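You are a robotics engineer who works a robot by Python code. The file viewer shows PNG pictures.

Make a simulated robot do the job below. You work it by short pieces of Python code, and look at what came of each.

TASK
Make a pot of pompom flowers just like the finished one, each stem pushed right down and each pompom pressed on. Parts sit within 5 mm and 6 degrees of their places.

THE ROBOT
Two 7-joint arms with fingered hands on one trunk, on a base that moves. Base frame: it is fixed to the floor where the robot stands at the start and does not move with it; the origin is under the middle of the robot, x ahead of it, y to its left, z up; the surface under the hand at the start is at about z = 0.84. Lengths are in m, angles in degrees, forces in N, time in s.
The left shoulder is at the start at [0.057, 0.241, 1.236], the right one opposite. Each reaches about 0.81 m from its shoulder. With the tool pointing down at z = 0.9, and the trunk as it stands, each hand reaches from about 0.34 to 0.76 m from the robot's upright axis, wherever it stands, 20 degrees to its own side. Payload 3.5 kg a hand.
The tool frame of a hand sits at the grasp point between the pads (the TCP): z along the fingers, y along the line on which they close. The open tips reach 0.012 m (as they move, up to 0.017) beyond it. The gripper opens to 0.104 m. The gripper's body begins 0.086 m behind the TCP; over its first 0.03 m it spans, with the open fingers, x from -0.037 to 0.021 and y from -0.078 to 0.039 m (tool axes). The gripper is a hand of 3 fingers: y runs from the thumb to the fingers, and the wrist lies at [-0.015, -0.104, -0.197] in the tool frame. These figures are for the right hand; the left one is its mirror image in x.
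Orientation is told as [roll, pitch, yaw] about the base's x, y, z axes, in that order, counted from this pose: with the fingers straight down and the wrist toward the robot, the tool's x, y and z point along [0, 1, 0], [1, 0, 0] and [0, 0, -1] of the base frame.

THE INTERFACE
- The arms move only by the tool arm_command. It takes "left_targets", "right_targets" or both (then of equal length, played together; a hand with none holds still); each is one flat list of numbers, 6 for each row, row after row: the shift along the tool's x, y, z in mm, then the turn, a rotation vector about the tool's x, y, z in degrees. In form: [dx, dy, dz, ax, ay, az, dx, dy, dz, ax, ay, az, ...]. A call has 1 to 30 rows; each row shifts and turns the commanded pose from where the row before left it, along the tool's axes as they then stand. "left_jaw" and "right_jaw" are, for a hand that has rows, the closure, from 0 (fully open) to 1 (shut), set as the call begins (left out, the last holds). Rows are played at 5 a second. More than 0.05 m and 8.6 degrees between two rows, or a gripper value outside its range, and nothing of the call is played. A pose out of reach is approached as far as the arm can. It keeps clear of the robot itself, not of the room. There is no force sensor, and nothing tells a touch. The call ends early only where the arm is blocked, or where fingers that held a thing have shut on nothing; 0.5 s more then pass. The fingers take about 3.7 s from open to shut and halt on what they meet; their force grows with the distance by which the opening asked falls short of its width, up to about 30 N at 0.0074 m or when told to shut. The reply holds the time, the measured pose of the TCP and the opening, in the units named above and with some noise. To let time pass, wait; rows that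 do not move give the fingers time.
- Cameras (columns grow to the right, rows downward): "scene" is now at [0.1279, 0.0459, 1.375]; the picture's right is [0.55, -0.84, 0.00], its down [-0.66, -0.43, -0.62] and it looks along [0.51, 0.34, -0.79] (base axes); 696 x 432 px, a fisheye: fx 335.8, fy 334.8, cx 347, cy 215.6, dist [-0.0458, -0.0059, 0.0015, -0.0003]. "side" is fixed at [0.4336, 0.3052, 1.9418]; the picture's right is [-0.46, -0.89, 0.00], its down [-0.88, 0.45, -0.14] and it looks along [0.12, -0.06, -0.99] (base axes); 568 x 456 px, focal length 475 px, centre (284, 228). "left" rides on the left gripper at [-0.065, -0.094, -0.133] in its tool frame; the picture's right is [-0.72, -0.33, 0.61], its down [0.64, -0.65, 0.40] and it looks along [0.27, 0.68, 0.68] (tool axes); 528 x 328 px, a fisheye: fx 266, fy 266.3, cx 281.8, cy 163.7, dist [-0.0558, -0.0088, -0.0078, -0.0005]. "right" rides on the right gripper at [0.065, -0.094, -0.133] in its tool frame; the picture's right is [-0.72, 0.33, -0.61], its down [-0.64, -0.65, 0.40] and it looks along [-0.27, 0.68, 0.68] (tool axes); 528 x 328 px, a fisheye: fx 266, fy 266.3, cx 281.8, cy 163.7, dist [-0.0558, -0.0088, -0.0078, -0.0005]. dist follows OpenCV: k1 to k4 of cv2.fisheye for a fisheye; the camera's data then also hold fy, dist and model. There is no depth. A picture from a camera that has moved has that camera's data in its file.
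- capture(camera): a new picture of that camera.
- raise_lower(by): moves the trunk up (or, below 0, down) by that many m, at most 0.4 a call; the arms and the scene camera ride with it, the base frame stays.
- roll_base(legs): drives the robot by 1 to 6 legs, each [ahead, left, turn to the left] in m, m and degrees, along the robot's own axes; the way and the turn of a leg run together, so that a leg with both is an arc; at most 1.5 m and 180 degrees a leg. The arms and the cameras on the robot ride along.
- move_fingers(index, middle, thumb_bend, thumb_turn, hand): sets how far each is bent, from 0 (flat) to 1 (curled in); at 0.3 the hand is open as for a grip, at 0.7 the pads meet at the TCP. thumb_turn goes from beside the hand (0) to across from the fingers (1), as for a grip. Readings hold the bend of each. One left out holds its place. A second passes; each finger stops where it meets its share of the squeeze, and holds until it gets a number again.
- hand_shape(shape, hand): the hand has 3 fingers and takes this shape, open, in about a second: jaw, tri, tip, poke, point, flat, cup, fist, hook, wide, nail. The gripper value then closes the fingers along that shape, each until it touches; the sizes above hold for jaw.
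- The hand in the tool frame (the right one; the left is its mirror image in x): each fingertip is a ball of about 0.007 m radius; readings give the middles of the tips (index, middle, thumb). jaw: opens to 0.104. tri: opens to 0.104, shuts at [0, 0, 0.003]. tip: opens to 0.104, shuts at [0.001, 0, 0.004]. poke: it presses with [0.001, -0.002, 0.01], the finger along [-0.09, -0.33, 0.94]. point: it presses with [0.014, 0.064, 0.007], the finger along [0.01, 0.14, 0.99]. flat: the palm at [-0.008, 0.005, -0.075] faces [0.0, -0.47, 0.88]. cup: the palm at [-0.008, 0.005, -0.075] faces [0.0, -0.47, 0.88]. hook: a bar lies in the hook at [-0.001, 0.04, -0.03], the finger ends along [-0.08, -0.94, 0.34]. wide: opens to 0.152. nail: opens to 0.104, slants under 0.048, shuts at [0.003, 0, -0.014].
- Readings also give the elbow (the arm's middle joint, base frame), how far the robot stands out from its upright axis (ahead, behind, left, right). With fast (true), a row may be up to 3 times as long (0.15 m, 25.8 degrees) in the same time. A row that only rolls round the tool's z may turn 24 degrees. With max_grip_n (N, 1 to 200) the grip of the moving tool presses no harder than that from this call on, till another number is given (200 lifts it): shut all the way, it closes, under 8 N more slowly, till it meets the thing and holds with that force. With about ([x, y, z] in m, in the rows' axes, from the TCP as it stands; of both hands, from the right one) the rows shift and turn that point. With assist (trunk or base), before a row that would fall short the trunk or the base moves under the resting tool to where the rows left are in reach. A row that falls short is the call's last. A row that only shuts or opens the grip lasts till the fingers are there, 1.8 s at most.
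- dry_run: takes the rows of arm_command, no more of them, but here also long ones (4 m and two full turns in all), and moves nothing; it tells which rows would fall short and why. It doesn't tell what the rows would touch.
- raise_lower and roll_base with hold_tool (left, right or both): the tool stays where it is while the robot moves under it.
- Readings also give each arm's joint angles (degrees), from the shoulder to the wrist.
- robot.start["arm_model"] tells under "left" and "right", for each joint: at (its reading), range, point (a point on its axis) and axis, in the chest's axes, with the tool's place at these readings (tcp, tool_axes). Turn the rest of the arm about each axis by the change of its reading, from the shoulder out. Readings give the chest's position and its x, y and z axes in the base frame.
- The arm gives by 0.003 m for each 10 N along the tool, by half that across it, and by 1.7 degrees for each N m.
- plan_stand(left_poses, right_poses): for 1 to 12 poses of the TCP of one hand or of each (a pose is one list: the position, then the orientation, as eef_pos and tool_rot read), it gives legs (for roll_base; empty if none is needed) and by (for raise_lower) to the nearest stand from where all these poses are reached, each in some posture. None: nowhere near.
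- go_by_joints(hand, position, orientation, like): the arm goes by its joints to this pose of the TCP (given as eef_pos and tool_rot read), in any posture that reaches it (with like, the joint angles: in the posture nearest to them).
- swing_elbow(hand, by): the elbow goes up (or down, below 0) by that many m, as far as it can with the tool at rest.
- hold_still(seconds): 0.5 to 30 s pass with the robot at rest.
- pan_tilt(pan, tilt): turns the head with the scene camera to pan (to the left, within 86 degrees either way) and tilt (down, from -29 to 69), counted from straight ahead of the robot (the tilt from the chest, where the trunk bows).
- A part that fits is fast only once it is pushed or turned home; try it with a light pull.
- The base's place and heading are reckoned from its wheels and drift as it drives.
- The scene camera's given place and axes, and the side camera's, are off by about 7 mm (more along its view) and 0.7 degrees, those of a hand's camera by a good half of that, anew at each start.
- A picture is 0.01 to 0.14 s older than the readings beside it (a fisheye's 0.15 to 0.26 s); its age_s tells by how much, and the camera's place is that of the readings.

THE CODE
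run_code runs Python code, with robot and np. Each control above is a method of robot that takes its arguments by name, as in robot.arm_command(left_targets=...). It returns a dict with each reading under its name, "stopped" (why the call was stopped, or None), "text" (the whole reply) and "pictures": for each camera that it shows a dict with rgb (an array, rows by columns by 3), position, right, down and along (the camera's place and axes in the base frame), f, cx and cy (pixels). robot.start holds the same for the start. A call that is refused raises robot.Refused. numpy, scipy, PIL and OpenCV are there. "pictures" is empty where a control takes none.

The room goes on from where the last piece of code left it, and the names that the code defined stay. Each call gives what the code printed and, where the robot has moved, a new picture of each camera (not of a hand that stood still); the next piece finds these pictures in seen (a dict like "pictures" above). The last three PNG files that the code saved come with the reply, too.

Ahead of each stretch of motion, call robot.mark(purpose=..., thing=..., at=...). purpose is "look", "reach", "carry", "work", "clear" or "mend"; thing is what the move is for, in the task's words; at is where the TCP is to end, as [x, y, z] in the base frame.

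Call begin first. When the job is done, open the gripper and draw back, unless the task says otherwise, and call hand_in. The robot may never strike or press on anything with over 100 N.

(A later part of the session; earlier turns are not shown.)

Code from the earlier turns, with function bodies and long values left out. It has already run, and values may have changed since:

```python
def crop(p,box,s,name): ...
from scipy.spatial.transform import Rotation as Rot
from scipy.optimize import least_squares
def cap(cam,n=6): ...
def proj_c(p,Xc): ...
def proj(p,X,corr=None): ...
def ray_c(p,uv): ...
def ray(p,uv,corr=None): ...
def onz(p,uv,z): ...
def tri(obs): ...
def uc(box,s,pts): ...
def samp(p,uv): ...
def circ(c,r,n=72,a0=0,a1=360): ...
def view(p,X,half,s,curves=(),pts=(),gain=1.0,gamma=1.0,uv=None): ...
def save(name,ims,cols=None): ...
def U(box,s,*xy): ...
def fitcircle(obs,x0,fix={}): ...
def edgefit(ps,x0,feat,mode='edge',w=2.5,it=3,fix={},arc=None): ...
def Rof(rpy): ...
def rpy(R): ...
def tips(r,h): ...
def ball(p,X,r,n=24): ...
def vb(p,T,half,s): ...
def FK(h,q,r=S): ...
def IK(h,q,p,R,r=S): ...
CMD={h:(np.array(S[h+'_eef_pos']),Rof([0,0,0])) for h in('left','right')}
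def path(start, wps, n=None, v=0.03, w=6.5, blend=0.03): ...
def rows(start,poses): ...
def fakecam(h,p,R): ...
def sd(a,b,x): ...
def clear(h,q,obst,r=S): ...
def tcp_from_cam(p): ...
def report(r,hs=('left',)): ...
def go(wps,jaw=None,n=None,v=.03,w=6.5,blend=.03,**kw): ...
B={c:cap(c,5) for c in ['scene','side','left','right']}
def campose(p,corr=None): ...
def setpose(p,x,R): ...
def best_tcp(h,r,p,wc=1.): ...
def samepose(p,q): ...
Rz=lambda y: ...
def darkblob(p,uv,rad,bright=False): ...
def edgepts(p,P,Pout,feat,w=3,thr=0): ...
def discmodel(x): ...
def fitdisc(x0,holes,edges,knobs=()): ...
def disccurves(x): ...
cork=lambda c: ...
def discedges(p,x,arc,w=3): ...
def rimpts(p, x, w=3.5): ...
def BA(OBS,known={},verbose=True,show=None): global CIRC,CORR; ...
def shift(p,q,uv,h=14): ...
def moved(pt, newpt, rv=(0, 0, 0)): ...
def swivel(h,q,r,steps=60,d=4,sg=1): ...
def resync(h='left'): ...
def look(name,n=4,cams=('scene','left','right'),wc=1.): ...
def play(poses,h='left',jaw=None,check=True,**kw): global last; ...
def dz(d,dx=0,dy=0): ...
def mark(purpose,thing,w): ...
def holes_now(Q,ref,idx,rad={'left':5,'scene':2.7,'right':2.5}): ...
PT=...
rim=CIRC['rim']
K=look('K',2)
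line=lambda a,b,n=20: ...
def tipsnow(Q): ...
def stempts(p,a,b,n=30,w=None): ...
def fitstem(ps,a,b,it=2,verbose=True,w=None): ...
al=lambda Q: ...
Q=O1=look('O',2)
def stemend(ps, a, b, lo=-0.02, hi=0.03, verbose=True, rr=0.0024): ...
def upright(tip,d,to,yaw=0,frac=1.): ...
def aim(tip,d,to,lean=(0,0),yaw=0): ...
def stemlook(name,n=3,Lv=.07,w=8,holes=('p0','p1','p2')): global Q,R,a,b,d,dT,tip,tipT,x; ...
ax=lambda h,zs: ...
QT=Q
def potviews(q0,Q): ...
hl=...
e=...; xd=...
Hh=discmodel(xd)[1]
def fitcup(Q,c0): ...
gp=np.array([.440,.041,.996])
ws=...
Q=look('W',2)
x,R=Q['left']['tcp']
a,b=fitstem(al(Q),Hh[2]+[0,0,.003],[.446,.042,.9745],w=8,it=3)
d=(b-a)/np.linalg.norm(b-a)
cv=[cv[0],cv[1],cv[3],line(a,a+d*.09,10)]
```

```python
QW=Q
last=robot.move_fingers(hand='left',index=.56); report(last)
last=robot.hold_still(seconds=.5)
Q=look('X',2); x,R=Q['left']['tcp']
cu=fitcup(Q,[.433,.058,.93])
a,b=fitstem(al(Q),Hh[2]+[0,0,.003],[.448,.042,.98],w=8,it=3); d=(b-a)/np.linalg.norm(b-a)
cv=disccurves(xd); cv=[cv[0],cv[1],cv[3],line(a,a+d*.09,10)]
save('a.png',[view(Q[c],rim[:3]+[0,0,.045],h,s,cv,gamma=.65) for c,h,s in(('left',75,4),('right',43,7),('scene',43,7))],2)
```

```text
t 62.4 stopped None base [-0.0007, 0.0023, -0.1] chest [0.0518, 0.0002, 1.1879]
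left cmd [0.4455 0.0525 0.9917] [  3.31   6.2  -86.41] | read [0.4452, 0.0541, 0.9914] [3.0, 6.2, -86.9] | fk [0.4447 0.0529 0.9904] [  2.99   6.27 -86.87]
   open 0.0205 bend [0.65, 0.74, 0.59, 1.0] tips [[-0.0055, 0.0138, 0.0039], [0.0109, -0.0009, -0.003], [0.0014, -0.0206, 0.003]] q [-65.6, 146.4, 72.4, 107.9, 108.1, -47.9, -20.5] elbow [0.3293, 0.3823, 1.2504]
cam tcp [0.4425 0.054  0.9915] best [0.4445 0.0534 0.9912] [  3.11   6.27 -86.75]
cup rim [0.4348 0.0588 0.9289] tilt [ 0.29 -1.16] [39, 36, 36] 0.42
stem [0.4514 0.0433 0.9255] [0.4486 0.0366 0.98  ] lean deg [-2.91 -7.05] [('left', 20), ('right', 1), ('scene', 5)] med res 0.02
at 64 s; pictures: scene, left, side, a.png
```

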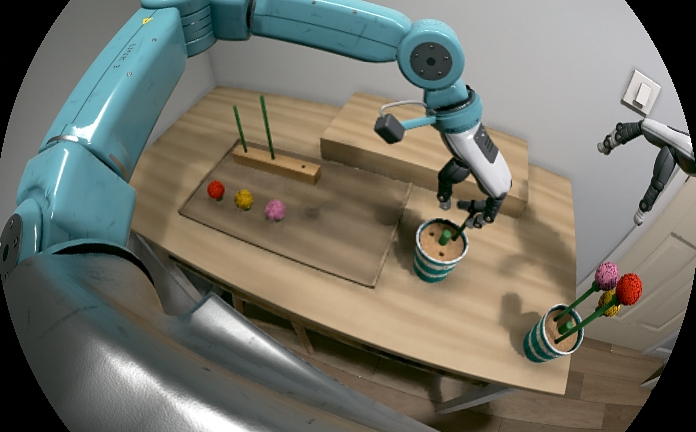

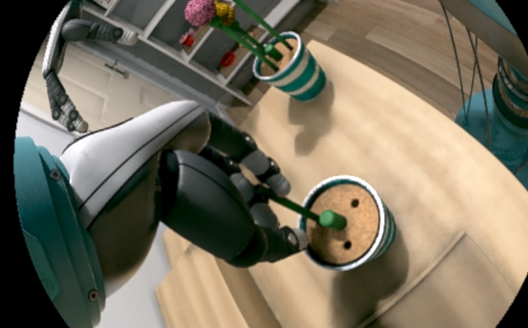

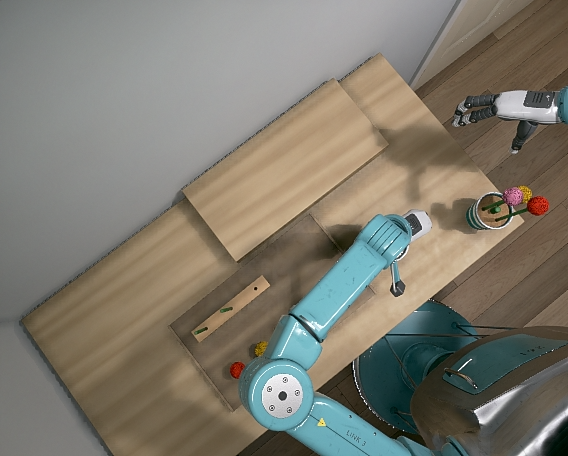

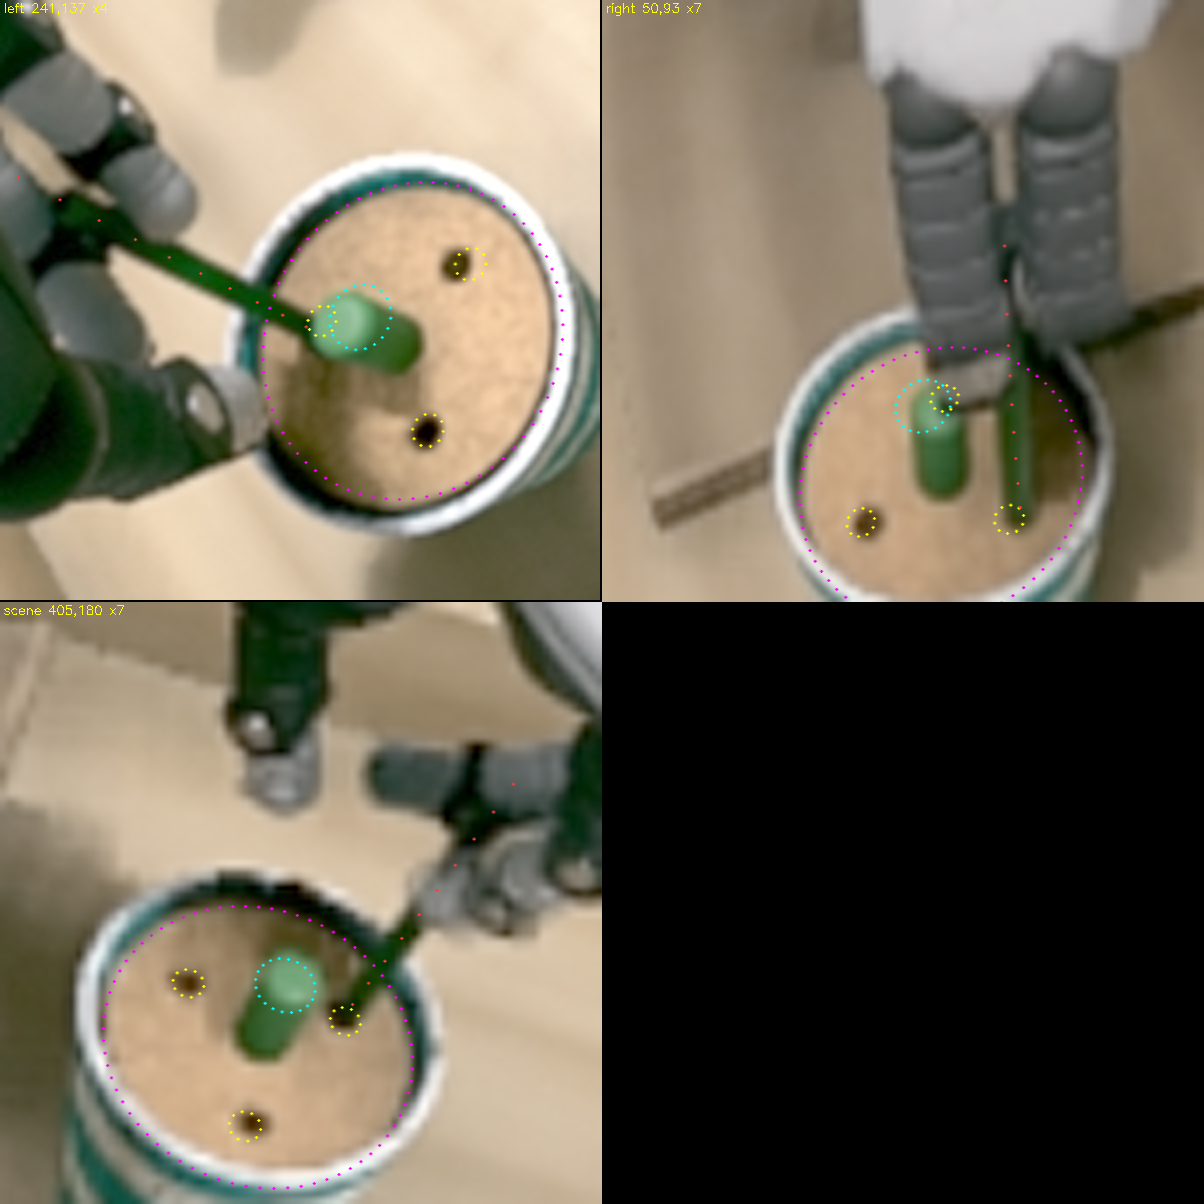

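```python
report(last)
p,R=CMD['left']; w=(np.array([.447,.056,1.032]),Rz(-75)); mark('clear','short stem',w)
go([dz(.004,.0012,0),dz(.024,.002,0),w],n=9,v=.012,w=4,blend=.004)
Q=look('Y',3); x,R=Q['left']['tcp']
cu=fitcup(Q,[.434,.058,.93])
a,b=fitstem(al(Q),Hh[2]+[0,0,.003],[.449,.040,.985],w=8,it=3); d=(b-a)/np.linalg.norm(b-a); top=stemend(al(Q),b,a,lo=-.004); print('top',top)
cv=disccurves(xd); cv=[cv[0],cv[1],cv[3],line(a,top,10)]
save('a.png',[view(Q[c],rim[:3]+[0,0,.03],h,s,cv,gamma=.65) for c,h,s in(('left',60,5),('right',37,8),('scene',37,8))],2)
```

```text
t 62.9 stopped None base [-0.0007, 0.0023, -0.1] chest [0.0518, 0.0002, 1.1879]
left cmd [0.4455 0.0525 0.9917] [  3.31   6.2  -86.41] | read [0.4454, 0.054, 0.9913] [3.0, 6.3, -86.9] | fk [0.4446 0.0529 0.9905] [  2.94   6.27 -86.79]
   open 0.0215 bend [0.65, 0.74, 0.59, 1.0] tips [[-0.0056, 0.015, 0.0022], [0.0109, -0.0009, -0.003], [0.0014, -0.0206, 0.003]] q [-65.6, 146.4, 72.4, 107.9, 108.1, -47.9, -20.4] elbow [0.3293, 0.3823, 1.2504]
t 65.8 stopped None base [-0.0007, 0.0023, -0.1] chest [0.0517, 0.0002, 1.1884]
left cmd [0.447 0.056 1.032] [  0.   0. -75.] | read [0.4464, 0.0567, 1.0297] [-0.2, 0.1, -75.1] | fk [0.4453 0.0557 1.0304] [ -0.11   0.2  -75.22]
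   open 0.0312 bend [0.56, 0.74, 0.62, 1.0] tips [[-0.0061, 0.0254, 0.0044], [0.0109, -0.0009, -0.003], [0.0014, -0.0206, 0.003]] q [-58.3, 142.0, 69.2, 111.7, 111.2, -41.7, -9.6] elbow [0.308, 0.4047, 1.2778]
cam tcp [0.4461 0.0568 1.03  ] best [0.4462 0.0563 1.0305] [ -0.09   0.11 -75.11]
cup rim [0.4345 0.0584 0.9291] tilt [-0.41 -0.38] [41, 42, 43] 0.38
stem [0.4507 0.0454 0.9255] [0.4469 0.044  0.985 ] lean deg [-3.67 -1.3 ] [('left', 23), ('right', 9), ('scene', 18)] med res 0.04
end offsets [0.0193 0.0147 0.0181]
top [0.4458 0.0436 1.0031]
at 66 s; pictures: scene, left, side, a.png
```

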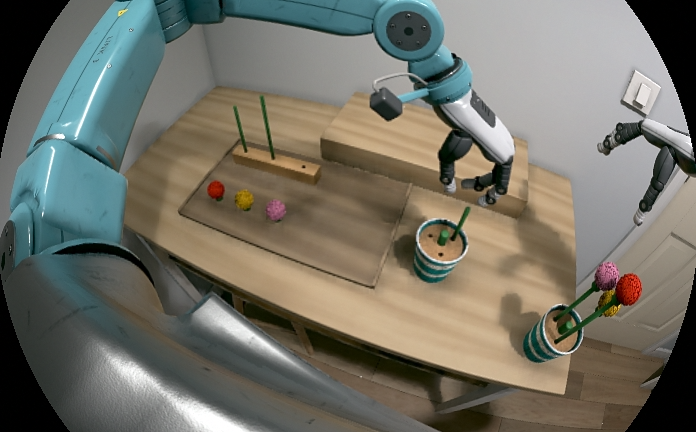

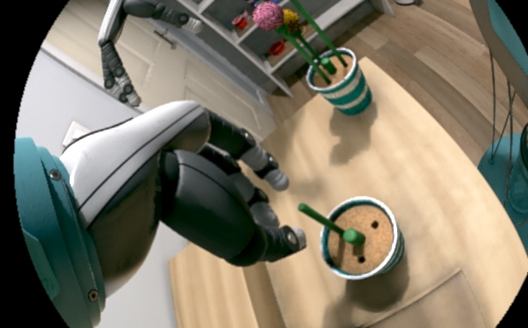

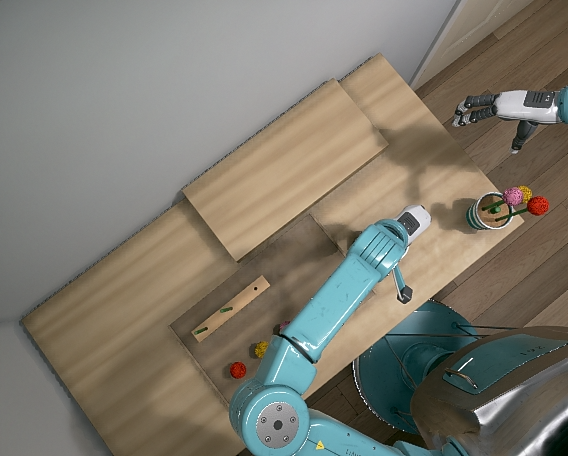

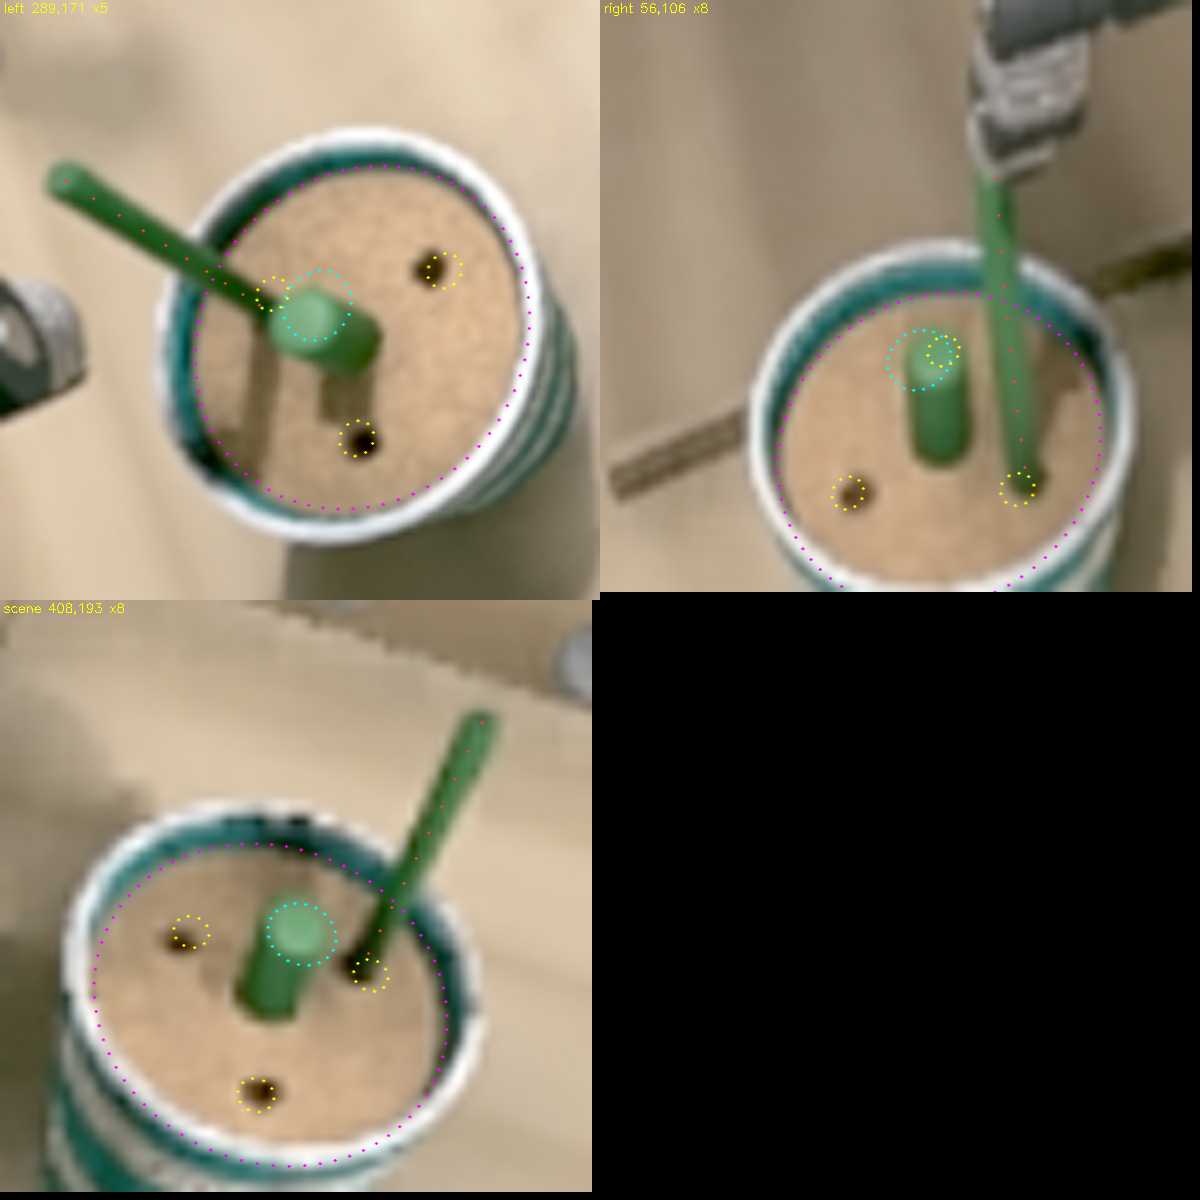

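```python
QY=Q
hl=[(Q['left'],1,darkblob(Q['left'],U((289,171),5,431,270)[0],4.)),(Q['left'],0,darkblob(Q['left'],U((289,171),5,362,442)[0],4.)),(Q['right'],1,darkblob(Q['right'],U((56,106),8,255,494)[0],2.6)),(Q['right'],2,U((56,106),8,425,482)[0]),(Q['scene'],1,darkblob(Q['scene'],U((408,193),8,262,492)[0],2.7)),(Q['scene'],0,U((408,193),8,180,339)[0]),(Q['scene'],2,U((408,193),8,358,366)[0])]
xd,e=fitdisc(np.r_[.434,.058,.92,0,0,np.radians(80)],hl,[],[(Q['left'],U((289,171),5,303,323)[0]),(Q['scene'],U((408,193),8,297,327)[0]),(Q['right'],U((56,106),8,335,356)[0])]); print(xd[:3],np.degrees(xd[3:]),e)
Hh=discmodel(xd)[1]; print(Hh)
T=tipsnow(Q); print(T)
save('a.png',[view(Q[c],T[0],h,s,[ball(Q[c],t,.007) for t in T],gamma=.65) for c,h,s in(('left',30,8),('right',20,12),('scene',20,12))],3)
# sizes of the pompoms, on the tray and on the model
def pomcurves(p,c,n=np.array([0,0,1.]),r=.0178,hs=.027,rs=.008):
    Rn=Rot.align_vectors([n],[[0,0,1]])[0].as_matrix(); return [ball(p,c,r,40),c+circ([0,0,-hs],rs,20)@Rn.T]
save('b.png',[view(p,PT[k]-[0,0,.008],h,s,pomcurves(p,PT[k]),gamma=.6) for p,k,h,s in((Q['left'],'Fpink',28,8),(Q['scene'],'Fred',28,8),(Q['scene'],'yel',16,14),(B['right'],'pink',16,14),(K['left'],'pink',32,7),(O1['left'],'Fpink',28,8))],3)
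```

```text
[0.435  0.0587 0.9199] [-0.7463  0.2017 81.5014] 1.3395252036214216
[[0.4381 0.0795 0.9197]
 [0.4155 0.051  0.9201]
 [0.4515 0.0456 0.92  ]]
[[0.4468 0.0302 1.0261]
 [0.4565 0.06   1.0335]
 [0.4423 0.0766 1.0275]]
at 66 s; pictures: a.png, b.png
```

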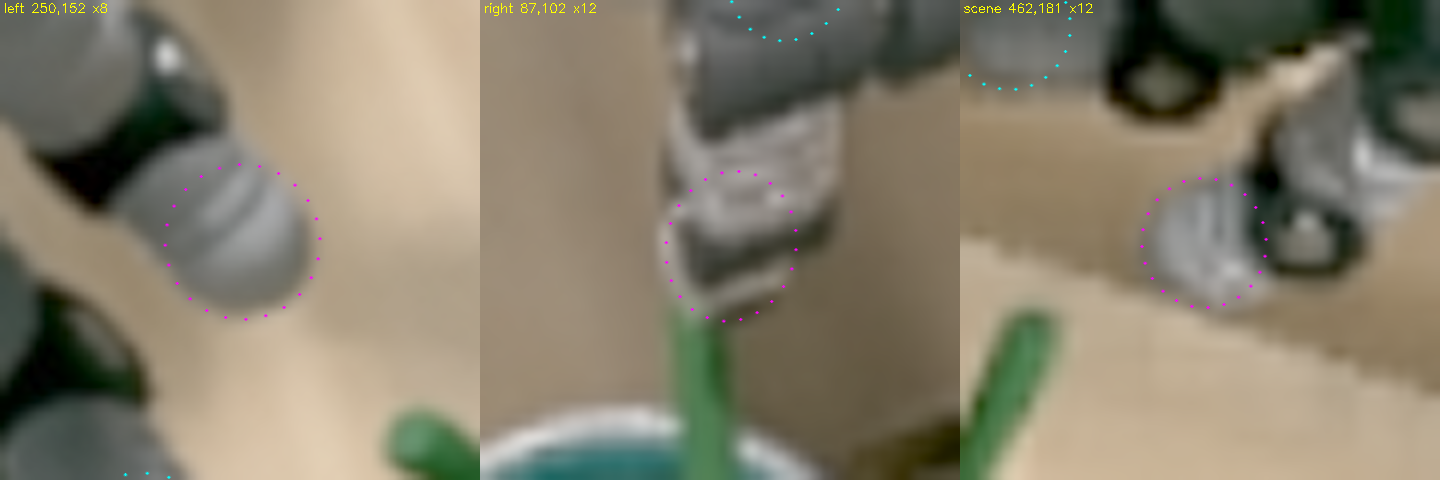

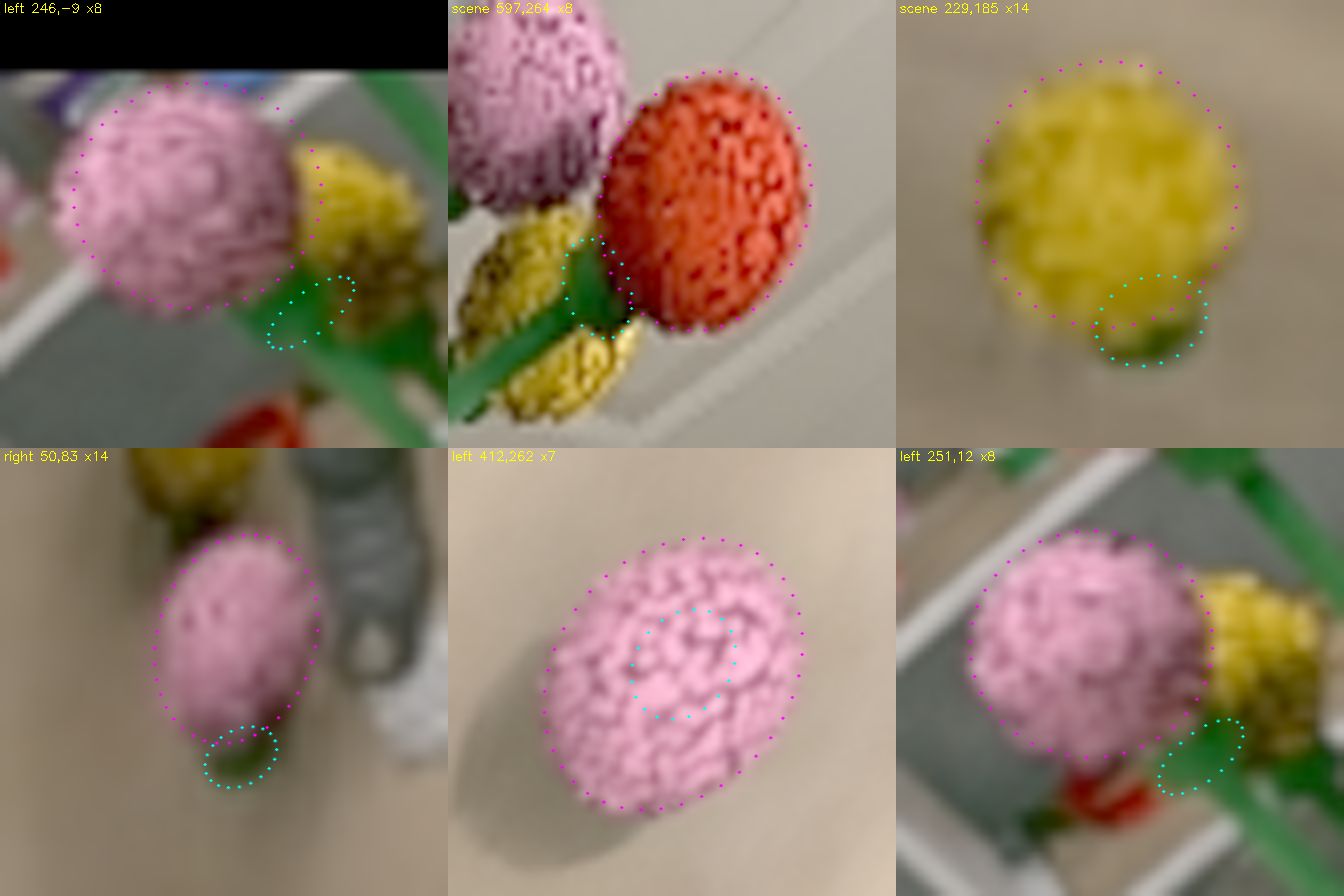

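```python
dl=top+[0,0,.0085]-T[0]; w=dz(dl[2],dl[0],dl[1]); mark('work','push the short stem right down',(w[0]-[0,0,.008]))
go([dz(dl[2]+.007,dl[0],dl[1]),w],n=6,blend=.004)
Q=look('Z',2); x,R=Q['left']['tcp']; T=tipsnow(Q); print(T[0])
a,b=fitstem(al(Q),a,b,w=6,it=3)
save('a.png',[view(Q[c],top,h,s,[ball(Q[c],T[0],.007),line(a,top)],gamma=.65) for c,h,s in(('left',30,8),('right',20,12),('scene',20,12))],3)
```

```text
t 67.4 stopped None base [-0.0007, 0.0023, -0.1] chest [0.0519, 0.0002, 1.1881]
left cmd [0.4459 0.0694 1.0175] [  0.   0. -75.] | read [0.4434, 0.0685, 1.0182] [-0.1, 0.1, -75.3] | fk [0.4451 0.0685 1.0169] [ -0.04   0.1  -75.21]
   open 0.0312 bend [0.56, 0.74, 0.62, 1.0] tips [[-0.0061, 0.0254, 0.0044], [0.0109, -0.0009, -0.003], [0.0014, -0.0206, 0.003]] q [-57.1, 140.5, 65.1, 112.9, 112.1, -38.8, -12.2] elbow [0.3041, 0.4125, 1.2792]
cam tcp [0.4439 0.07   1.0177] best [0.4446 0.0691 1.0176] [ -0.02   0.07 -75.14]
[0.4452 0.043  1.0132]
stem [0.4507 0.0455 0.9255] [0.4467 0.044  0.985 ] lean deg [-3.85 -1.43] [('left', 23), ('right', 12), ('scene', 19)] med res 0.04
at 67 s; pictures: scene, left, side, a.png
```

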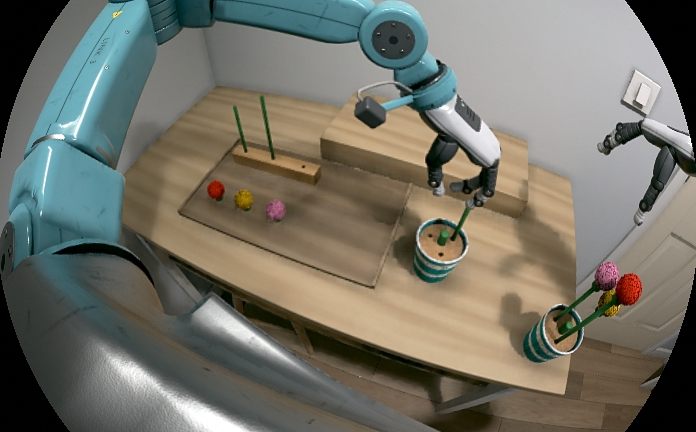

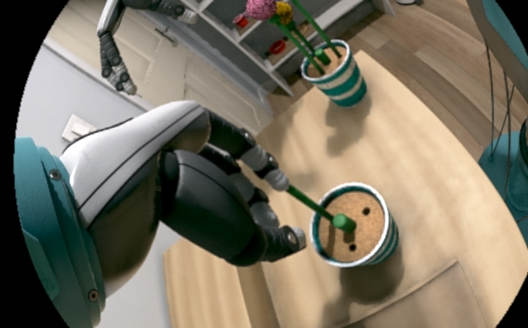

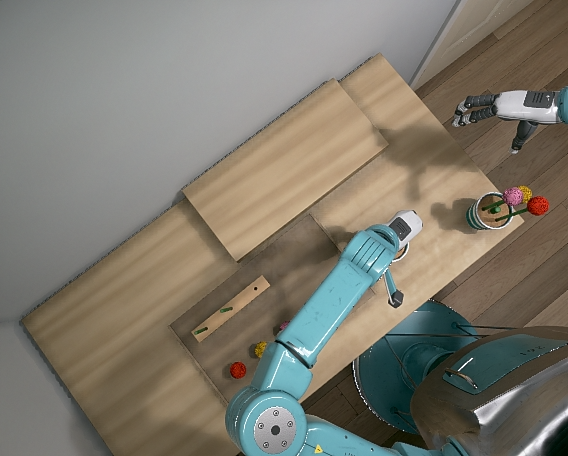

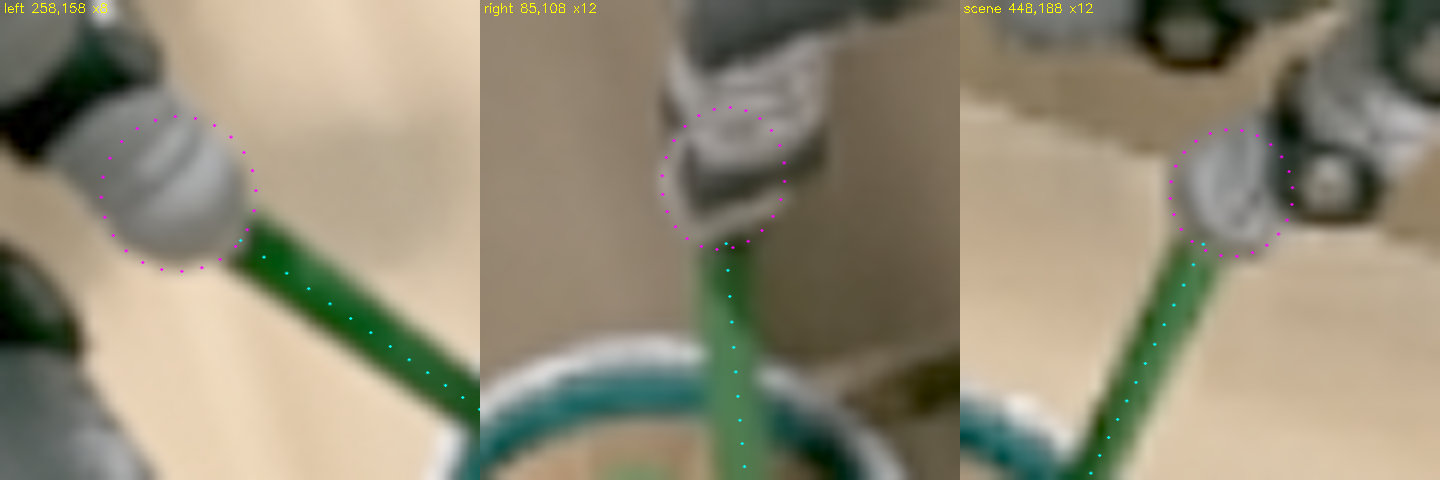

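```python
p,R=CMD['left']
ps=[(p+v,R) for v in np.array([[.3,.3,-2],[.5,.5,-4.3],[1.5,.9,-4.7],[3.5,1.7,-4.7],[5.5,2.4,-4.8],[6,2.6,-5.5],[6,2.9,-7],[6,3.2,-8.5],[6,3.4,-9.5]])/1000]
play(ps)
Q=look('Z2',2,wc=0); x,R=Q['left']['tcp']; T=tipsnow(Q); print(T[0])
a,b=fitstem(al(Q),a,np.r_[a[:2],b[2]],w=7,it=3)
cv=disccurves(xd)
save('a.png',[view(Q[c],top-[0,0,.035],h,s,[ball(Q[c],T[0],.007),line(a,b),cv[3]],gamma=.65) for c,h,s in(('left',62,4),('right',41,6),('scene',41,6))]+[view(Q[c],top,h,s,[ball(Q[c],T[0],.007)],gamma=.65) for c,h,s in(('left',30,8),('right',20,12),('scene',20,12))],3)
```

```text
t 69.4 stopped None base [-0.0007, 0.0023, -0.1] chest [0.05, 0.0013, 1.1886]
left cmd [0.4519 0.0728 1.008 ] [  0.   0. -75.] | read [0.4522, 0.0701, 1.0157] [0.1, -0.9, -75.0] | fk [0.4513 0.072  1.0154] [ -0.04  -0.94 -75.05]
   open 0.0293 bend [0.58, 0.74, 0.62, 1.0] tips [[-0.0062, 0.0238, 0.0033], [0.0109, -0.0009, -0.003], [0.0014, -0.0206, 0.003]] q [-58.4, 139.9, 65.5, 111.5, 112.9, -38.4, -14.5] elbow [0.3028, 0.4162, 1.2733]
cam tcp [0.4526 0.0719 1.0158] best [0.452  0.0713 1.0156] [  0.03  -0.92 -75.01]
[0.4522 0.0467 1.0127]
stem [0.4533 0.0466 0.9255] [0.4535 0.0462 0.985 ] lean deg [ 0.12 -0.38] [('left', 23), ('right', 8), ('scene', 20)] med res 0.04
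at 69 s; pictures: scene, left, side, a.png
```

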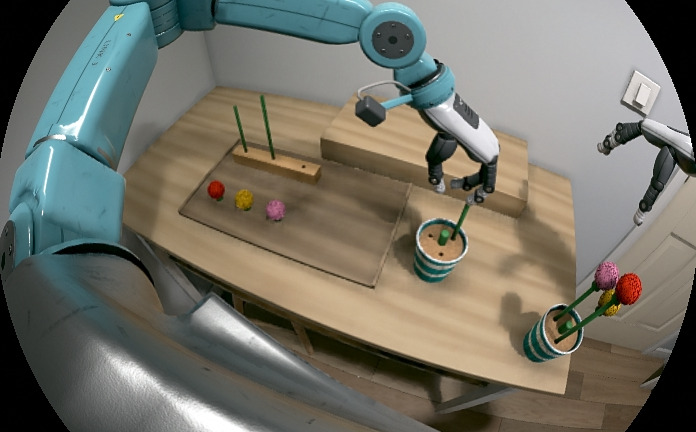

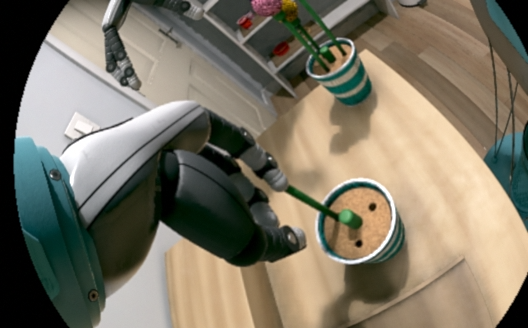

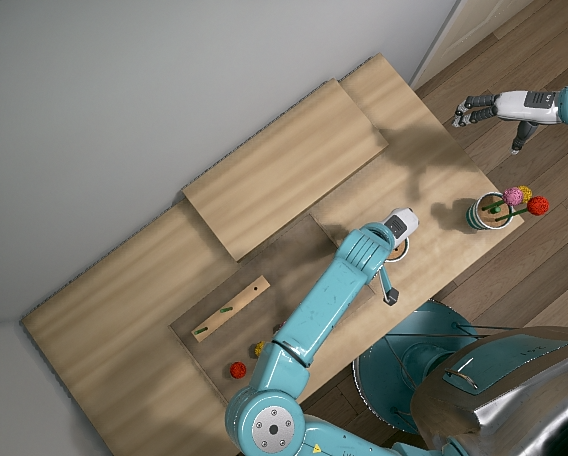

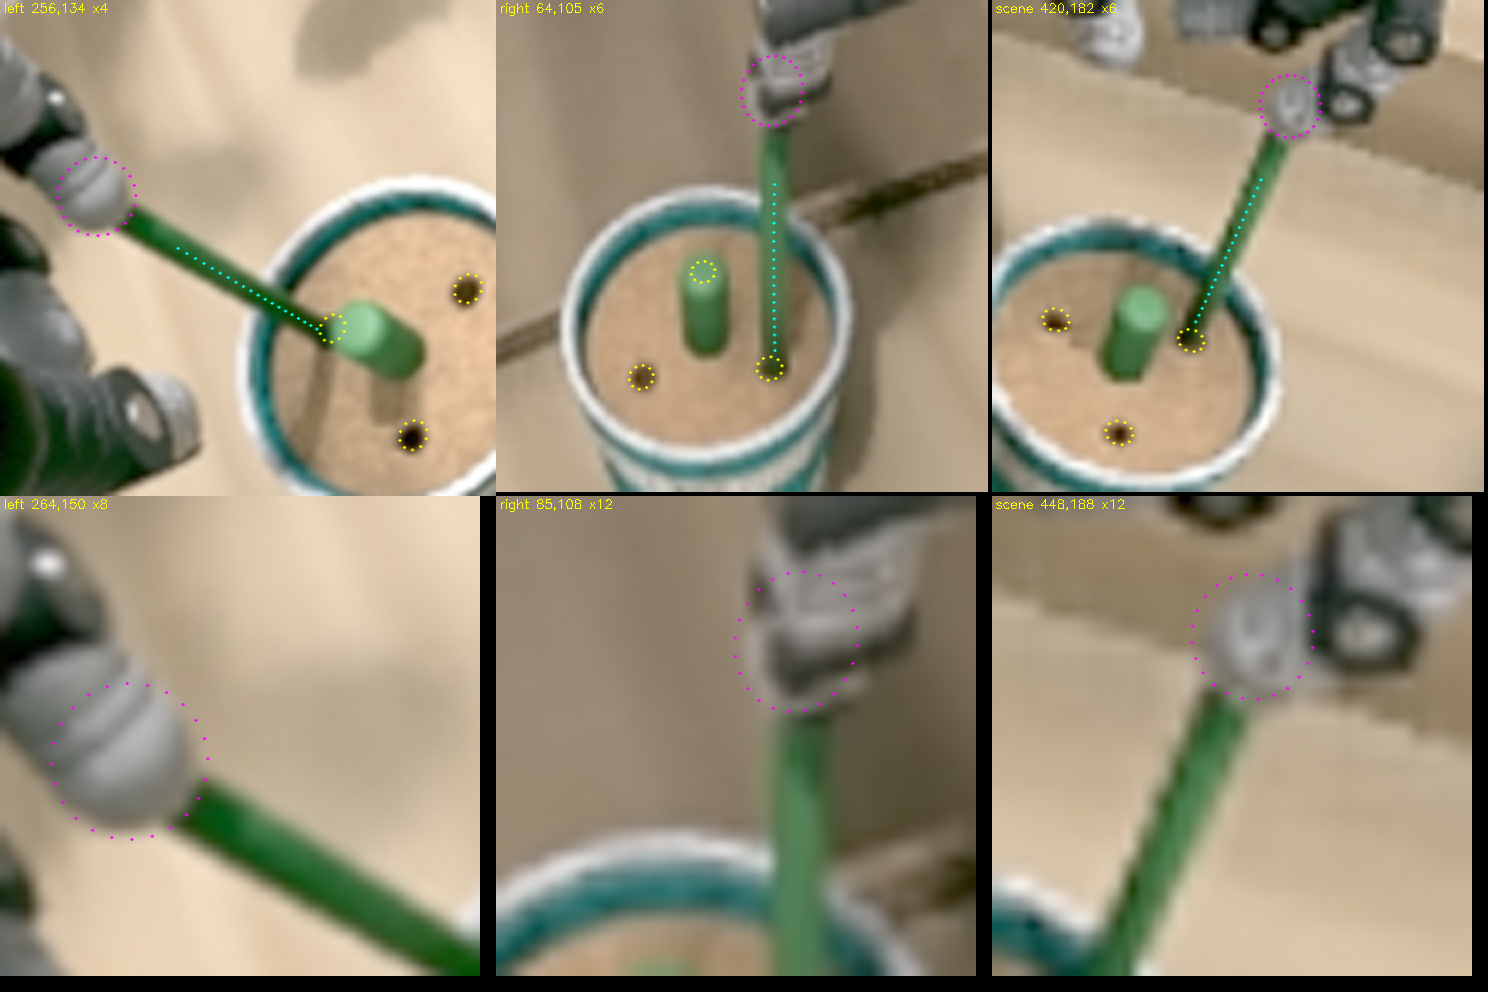

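```python
w=(np.array([.452,.085,1.06]),Rz(-70)); mark('clear','short stem',w)
p,R=CMD['left']; ps=[(p+v,R) for v in np.array([[0,-.2,2],[0,-.6,5],[0,-1,9],[0,-1,15]])/1000]
play(ps+path(ps[-1],[w],n=5)[1:],max_grip_n=10)
last=robot.hand_shape(shape='tip',hand='left'); report(last)
Q=look('Z3',1); x,R=Q['left']['tcp']
a,b=fitstem(al(Q),a,b,w=7,it=3); top=stemend(al(Q),b,a,lo=-.004); print('top',top); STEM={'S':(a.copy(),top.copy())}
save('a.png',[view(Q[c],top-[0,0,.035],h,s,[line(a,top),cv[3]],gamma=.65) for c,h,s in(('left',62,4),('right',41,6),('scene',41,6))],3)
```

```text
t 71.3 stopped None base [-0.0007, 0.0023, -0.1] chest [0.0512, 0.0003, 1.1875]
left cmd [0.452 0.085 1.06 ] [  0.   0. -70.] | read [0.4499, 0.085, 1.0585] [-0.2, 0.3, -70.3] | fk [0.4502 0.0847 1.0584] [ -0.06   0.21 -70.37]
   open 0.0301 bend [0.58, 0.74, 0.62, 1.0] tips [[-0.0062, 0.0238, 0.0033], [0.0109, -0.0009, -0.003], [0.0014, -0.0206, 0.003]] q [-51.4, 137.9, 66.1, 112.7, 115.3, -43.1, -9.1] elbow [0.2837, 0.4236, 1.2967]
t 72.2 stopped None base [-0.0007, 0.0023, -0.1] chest [0.0512, 0.0003, 1.1875]
left cmd [0.452 0.085 1.06 ] [  0.   0. -70.] | read [0.4499, 0.0848, 1.0583] [-0.2, 0.3, -70.3] | fk [0.4502 0.0843 1.0586] [ -0.09   0.11 -70.42]
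   open 0.0963 bend [0.32, 0.92, 0.33, 0.97] tips [[-0.0005, 0.0558, 0.0021], [0.0091, -0.0039, -0.0458], [-0.0014, -0.0563, 0.0037]] q [-51.4, 137.9, 66.1, 112.7, 115.4, -43.0, -9.2] elbow [0.2823, 0.4214, 1.2945]
cam tcp [0.4506 0.0854 1.0583] best [0.4507 0.0849 1.0588] [ -0.07   0.13 -70.27]
stem [0.4527 0.0464 0.9255] [0.4523 0.0467 0.985 ] lean deg [-0.38  0.26] [('left', 22), ('right', 9), ('scene', 18)] med res 0.04
end offsets [0.0204 0.019  0.0176]
top [0.4522 0.0468 1.004 ]
at 72 s; pictures: scene, left, side, a.png
```

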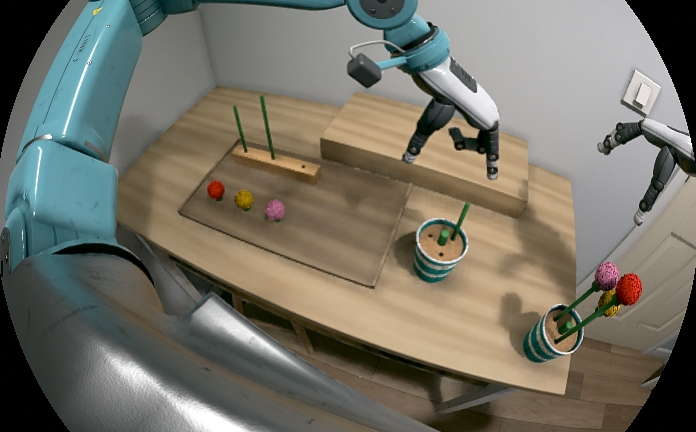

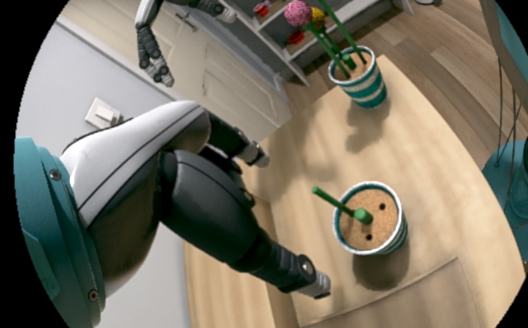

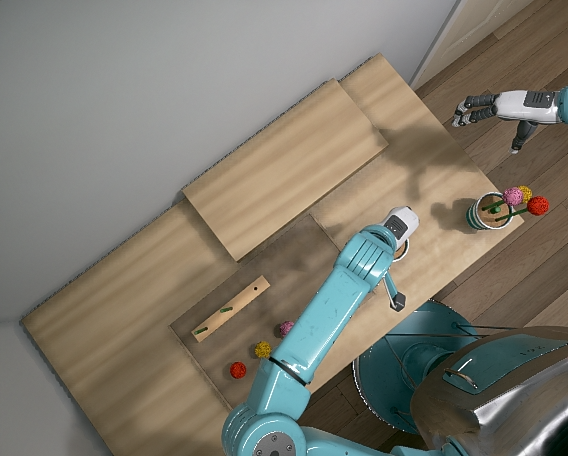

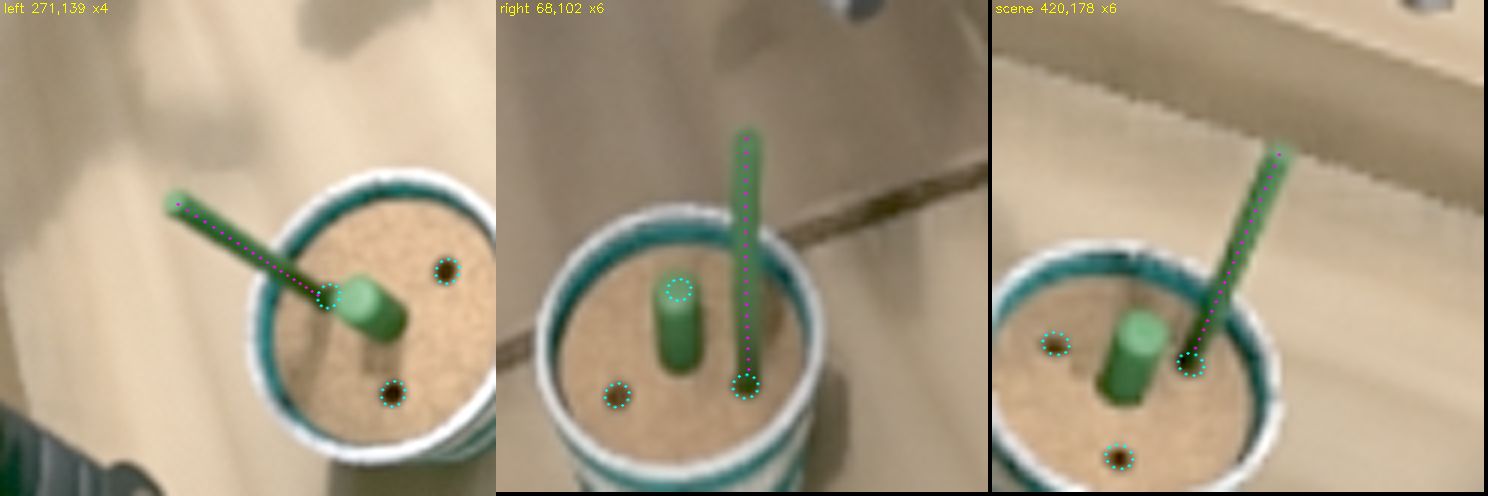

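```python
q0=np.array(last['left_joint angles']); tgt=np.array([.452,.500,1.06]); Rt=Rz(-10)
for q1 in(40,60,80,100):
    qs=IK('left',[q1,86,-q1,102,90,-50,10],tgt,Rt,last); 
    P=np.array([FK('left',q0+(qs-q0)*t,last)[0] for t in np.linspace(0,1,11)])
    print(qs.round(),FK('left',qs,last)[2][3]); print(P.T.round(3)); print([round(min(clear('left',q0+(qs-q0)*t,[o],last) for t in np.linspace(0,1,21))+.015,3) for o in(PT['Lt'],PT['Mt'],top)])
for ps_,yw in[((.452,.047,1.03),-108),((.452,.047,1.03),-30),((.438,.08,1.06),-70),((.4155,.051,1.10),-75)]:
    print(yw,robot.dry_run(left_targets=rows(CMD['left'],path(CMD['left'],[(ps_,Rz(yw))])))['text'][:130])
```

```text
[ 47.  97. -31. 102.  99. -60.  -3.] [0.0746 0.5418 1.2191]
[[0.45  0.48  0.499 0.505 0.502 0.491 0.478 0.465 0.455 0.451 0.452]
 [0.084 0.152 0.22  0.287 0.348 0.4   0.443 0.474 0.494 0.502 0.5  ]
 [1.059 1.072 1.09  1.108 1.122 1.127 1.125 1.115 1.099 1.079 1.06 ]]
[np.float64(0.053), np.float64(0.06), np.float64(0.034)]
[ 70.  95. -50. 102.  96. -64.  -2.] [0.0775 0.5432 1.2022]
[[0.45  0.484 0.501 0.503 0.493 0.476 0.459 0.446 0.441 0.443 0.452]
 [0.084 0.163 0.242 0.318 0.384 0.439 0.479 0.503 0.513 0.511 0.5  ]
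 [1.059 1.077 1.101 1.123 1.138 1.141 1.133 1.117 1.096 1.076 1.06 ]]
[np.float64(0.053), np.float64(0.06), np.float64(0.034)]
[ 91.  94. -69. 102.  94. -66.  -2.] [0.0794 0.5435 1.1938]
[[0.45  0.486 0.502 0.499 0.482 0.459 0.44  0.43  0.43  0.438 0.452]
 [0.084 0.172 0.262 0.345 0.416 0.471 0.507 0.524 0.526 0.516 0.5  ]
 [1.059 1.08  1.109 1.135 1.15  1.149 1.135 1.113 1.09  1.071 1.06 ]]
[np.float64(0.053), np.float64(0.058), np.float64(0.034)]
[111.  93. -89. 102.  93. -67.  -2.] [0.0809 0.5436 1.1876]
[[0.45  0.488 0.502 0.492 0.468 0.441 0.422 0.416 0.421 0.435 0.452]
 [0.084 0.182 0.281 0.372 0.446 0.499 0.53  0.539 0.532 0.517 0.5  ]
 [1.059 1.084 1.118 1.147 1.159 1.152 1.131 1.105 1.08  1.065 1.06 ]]
[np.float64(0.053), np.float64(0.055), np.float64(0.034)]
-108 left hand would fall short: row 8, 9 (row 8: joint 1, 2 at its end (1 is at the shoulder); short by 0.003 m and 2.0 degrees; anoth
-30 every row is in reach
left fingertips at the last pose, as now bent (base frame): [[0.5, 0.018, 1.026], [0.452, 0.056, 1.076], [0.
-70 every row is in reach
left fingertips at the last pose, as now bent (base frame): [[0.456, 0.026, 1.056], [0.444, 0.086, 1.106], [
-75 every row is in reach
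left fingertips at the last pose, as now bent (base frame): [[0.429, -0.005, 1.096], [0.422, 0.057, 1.146],
at 72 s; pictures: scene, side
```

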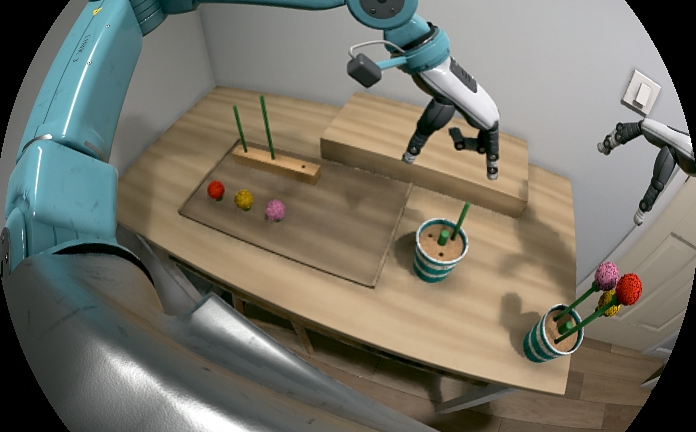

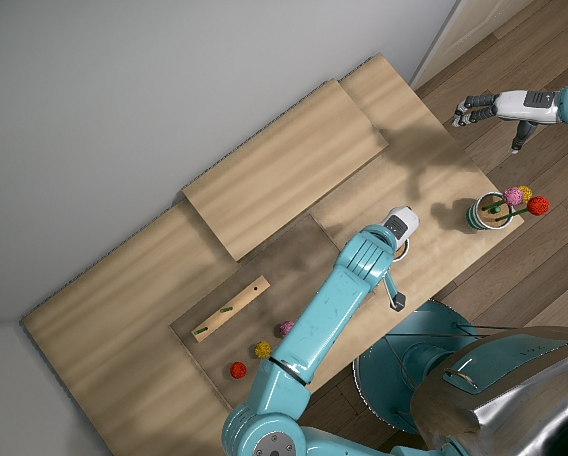

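```python
tgt=np.r_[PT['Mt'][:2],1.06]
mark('reach','middle-length stem',np.r_[PT['Mt'][:2],.988])
last=robot.go_by_joints(hand='left',position=[float(v) for v in tgt],orientation=[0,0,-10],like=[91,93,-69,102,94,-66,-2]); CMD['left']=(tgt,Rz(-10)); report(last); print(last['text'][-600:])
assert np.linalg.norm(np.array(last['left_eef_pos'])-tgt)<.006
go([(np.r_[PT['Mt'][:2],1.02],Rz(-10))],jaw=.80,n=11)
Q=look('M1',2); x,R=Q['left']['tcp']; T=tipsnow(Q)
a,b=fitstem(al(Q),PT['Mb']+[0,0,.01],PT['Mt']-[0,0,.012],w=6,it=3); top=stemend(al(Q),b,a,lo=-.004); print(top,R.T@(top-x))
save('a.png',[view(Q[c],top,h,s,[ball(Q[c],t,.007) for t in T]+[line(PT['Mb'],PT['Mt'])],gamma=.8) for c,h,s in(('left',60,5),('right',30,10),('scene',37,8))],2)
```

```text
t 77.0 stopped None base [-0.0007, 0.0023, -0.1] chest [0.0506, 0.0012, 1.1871]
left cmd [0.4548 0.4998 1.06  ] [  0.   0. -10.] | read [0.4543, 0.4993, 1.0596] [0.2, -0.2, -10.1] | fk [0.4536 0.5011 1.059 ] [  0.18  -0.09 -10.  ]
   open 0.0969 bend [0.31, 0.93, 0.33, 0.97] tips [[-0.0003, 0.0578, 0.0033], [0.0095, -0.0041, -0.0465], [-0.0012, -0.0598, 0.0027]] q [84.0, 93.6, -63.1, 101.3, 94.4, -65.2, -1.9] elbow [0.0799, 0.543, 1.1953]
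, 1.1084]
right_tool_rot: [12.0, -5.8, 35.7]
right_opening: 0.1037
right_shape: jaw
right_bend: [0.3, 0.3, 0.3, 0.97]
right_fingertips: [[0.0059, 0.0572, 0.004], [-0.0112, 0.0591, 0.0045], [0.0003, -0.0591, 0.0021]]
right_joint angles: [86.7, 47.2, -54.1, 103.4, -94.4, 74.1, -159.3]
right_elbow: [0.2911, -0.4467, 1.1565]
trunk travel left (down, up): [-0.282, 0.472]
robot x, y, heading: [-0.0007, 0.0023, -0.1]
stands out: [0.604, 0.24, 0.604, 0.523]
chest position: [0.0506, 0.0012, 1.1871]
chest axes: [[0.9897, 0.0, -0.1429], [0.0, 1.0, 0.0], [0.1429, 0.0, 0.9897]]
head pan, tilt: [33.3, 52.0]
t 81.6 stopped None base [-0.0007, 0.0023, -0.1] chest [0.0505, 0.0012, 1.1872]
left cmd [0.4548 0.4998 1.02  ] [  0.   0. -10.] | read [0.4544, 0.5005, 1.0208] [0.2, -0.3, -10.1] | fk [0.4537 0.5011 1.0202] [  0.17  -0.21 -10.04]
   open 0.0195 bend [0.61, 0.93, 0.62, 1.0] tips [[0.0007, 0.0168, 0.0047], [0.0095, -0.0041, -0.0465], [-0.0003, -0.0186, 0.0032]] q [79.9, 95.0, -67.0, 102.7, 93.8, -57.1, -2.3] elbow [0.0744, 0.5441, 1.1959]
cam tcp [0.4541 0.5011 1.0199] best [0.4542 0.5006 1.0202] [  0.16  -0.19 -10.03]
stem [0.4547 0.5005 0.8893] [0.4548 0.5003 0.9843] lean deg [ 0.06 -0.1 ] [('left', 27), ('right', 25), ('scene', 28)] med res 0.1
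end offsets [0.0129 0.0129 0.0123]
[0.4548 0.5003 0.9971] [-0.0003  0.0005  0.0231]
at 82 s; pictures: scene, left, side, a.png
```

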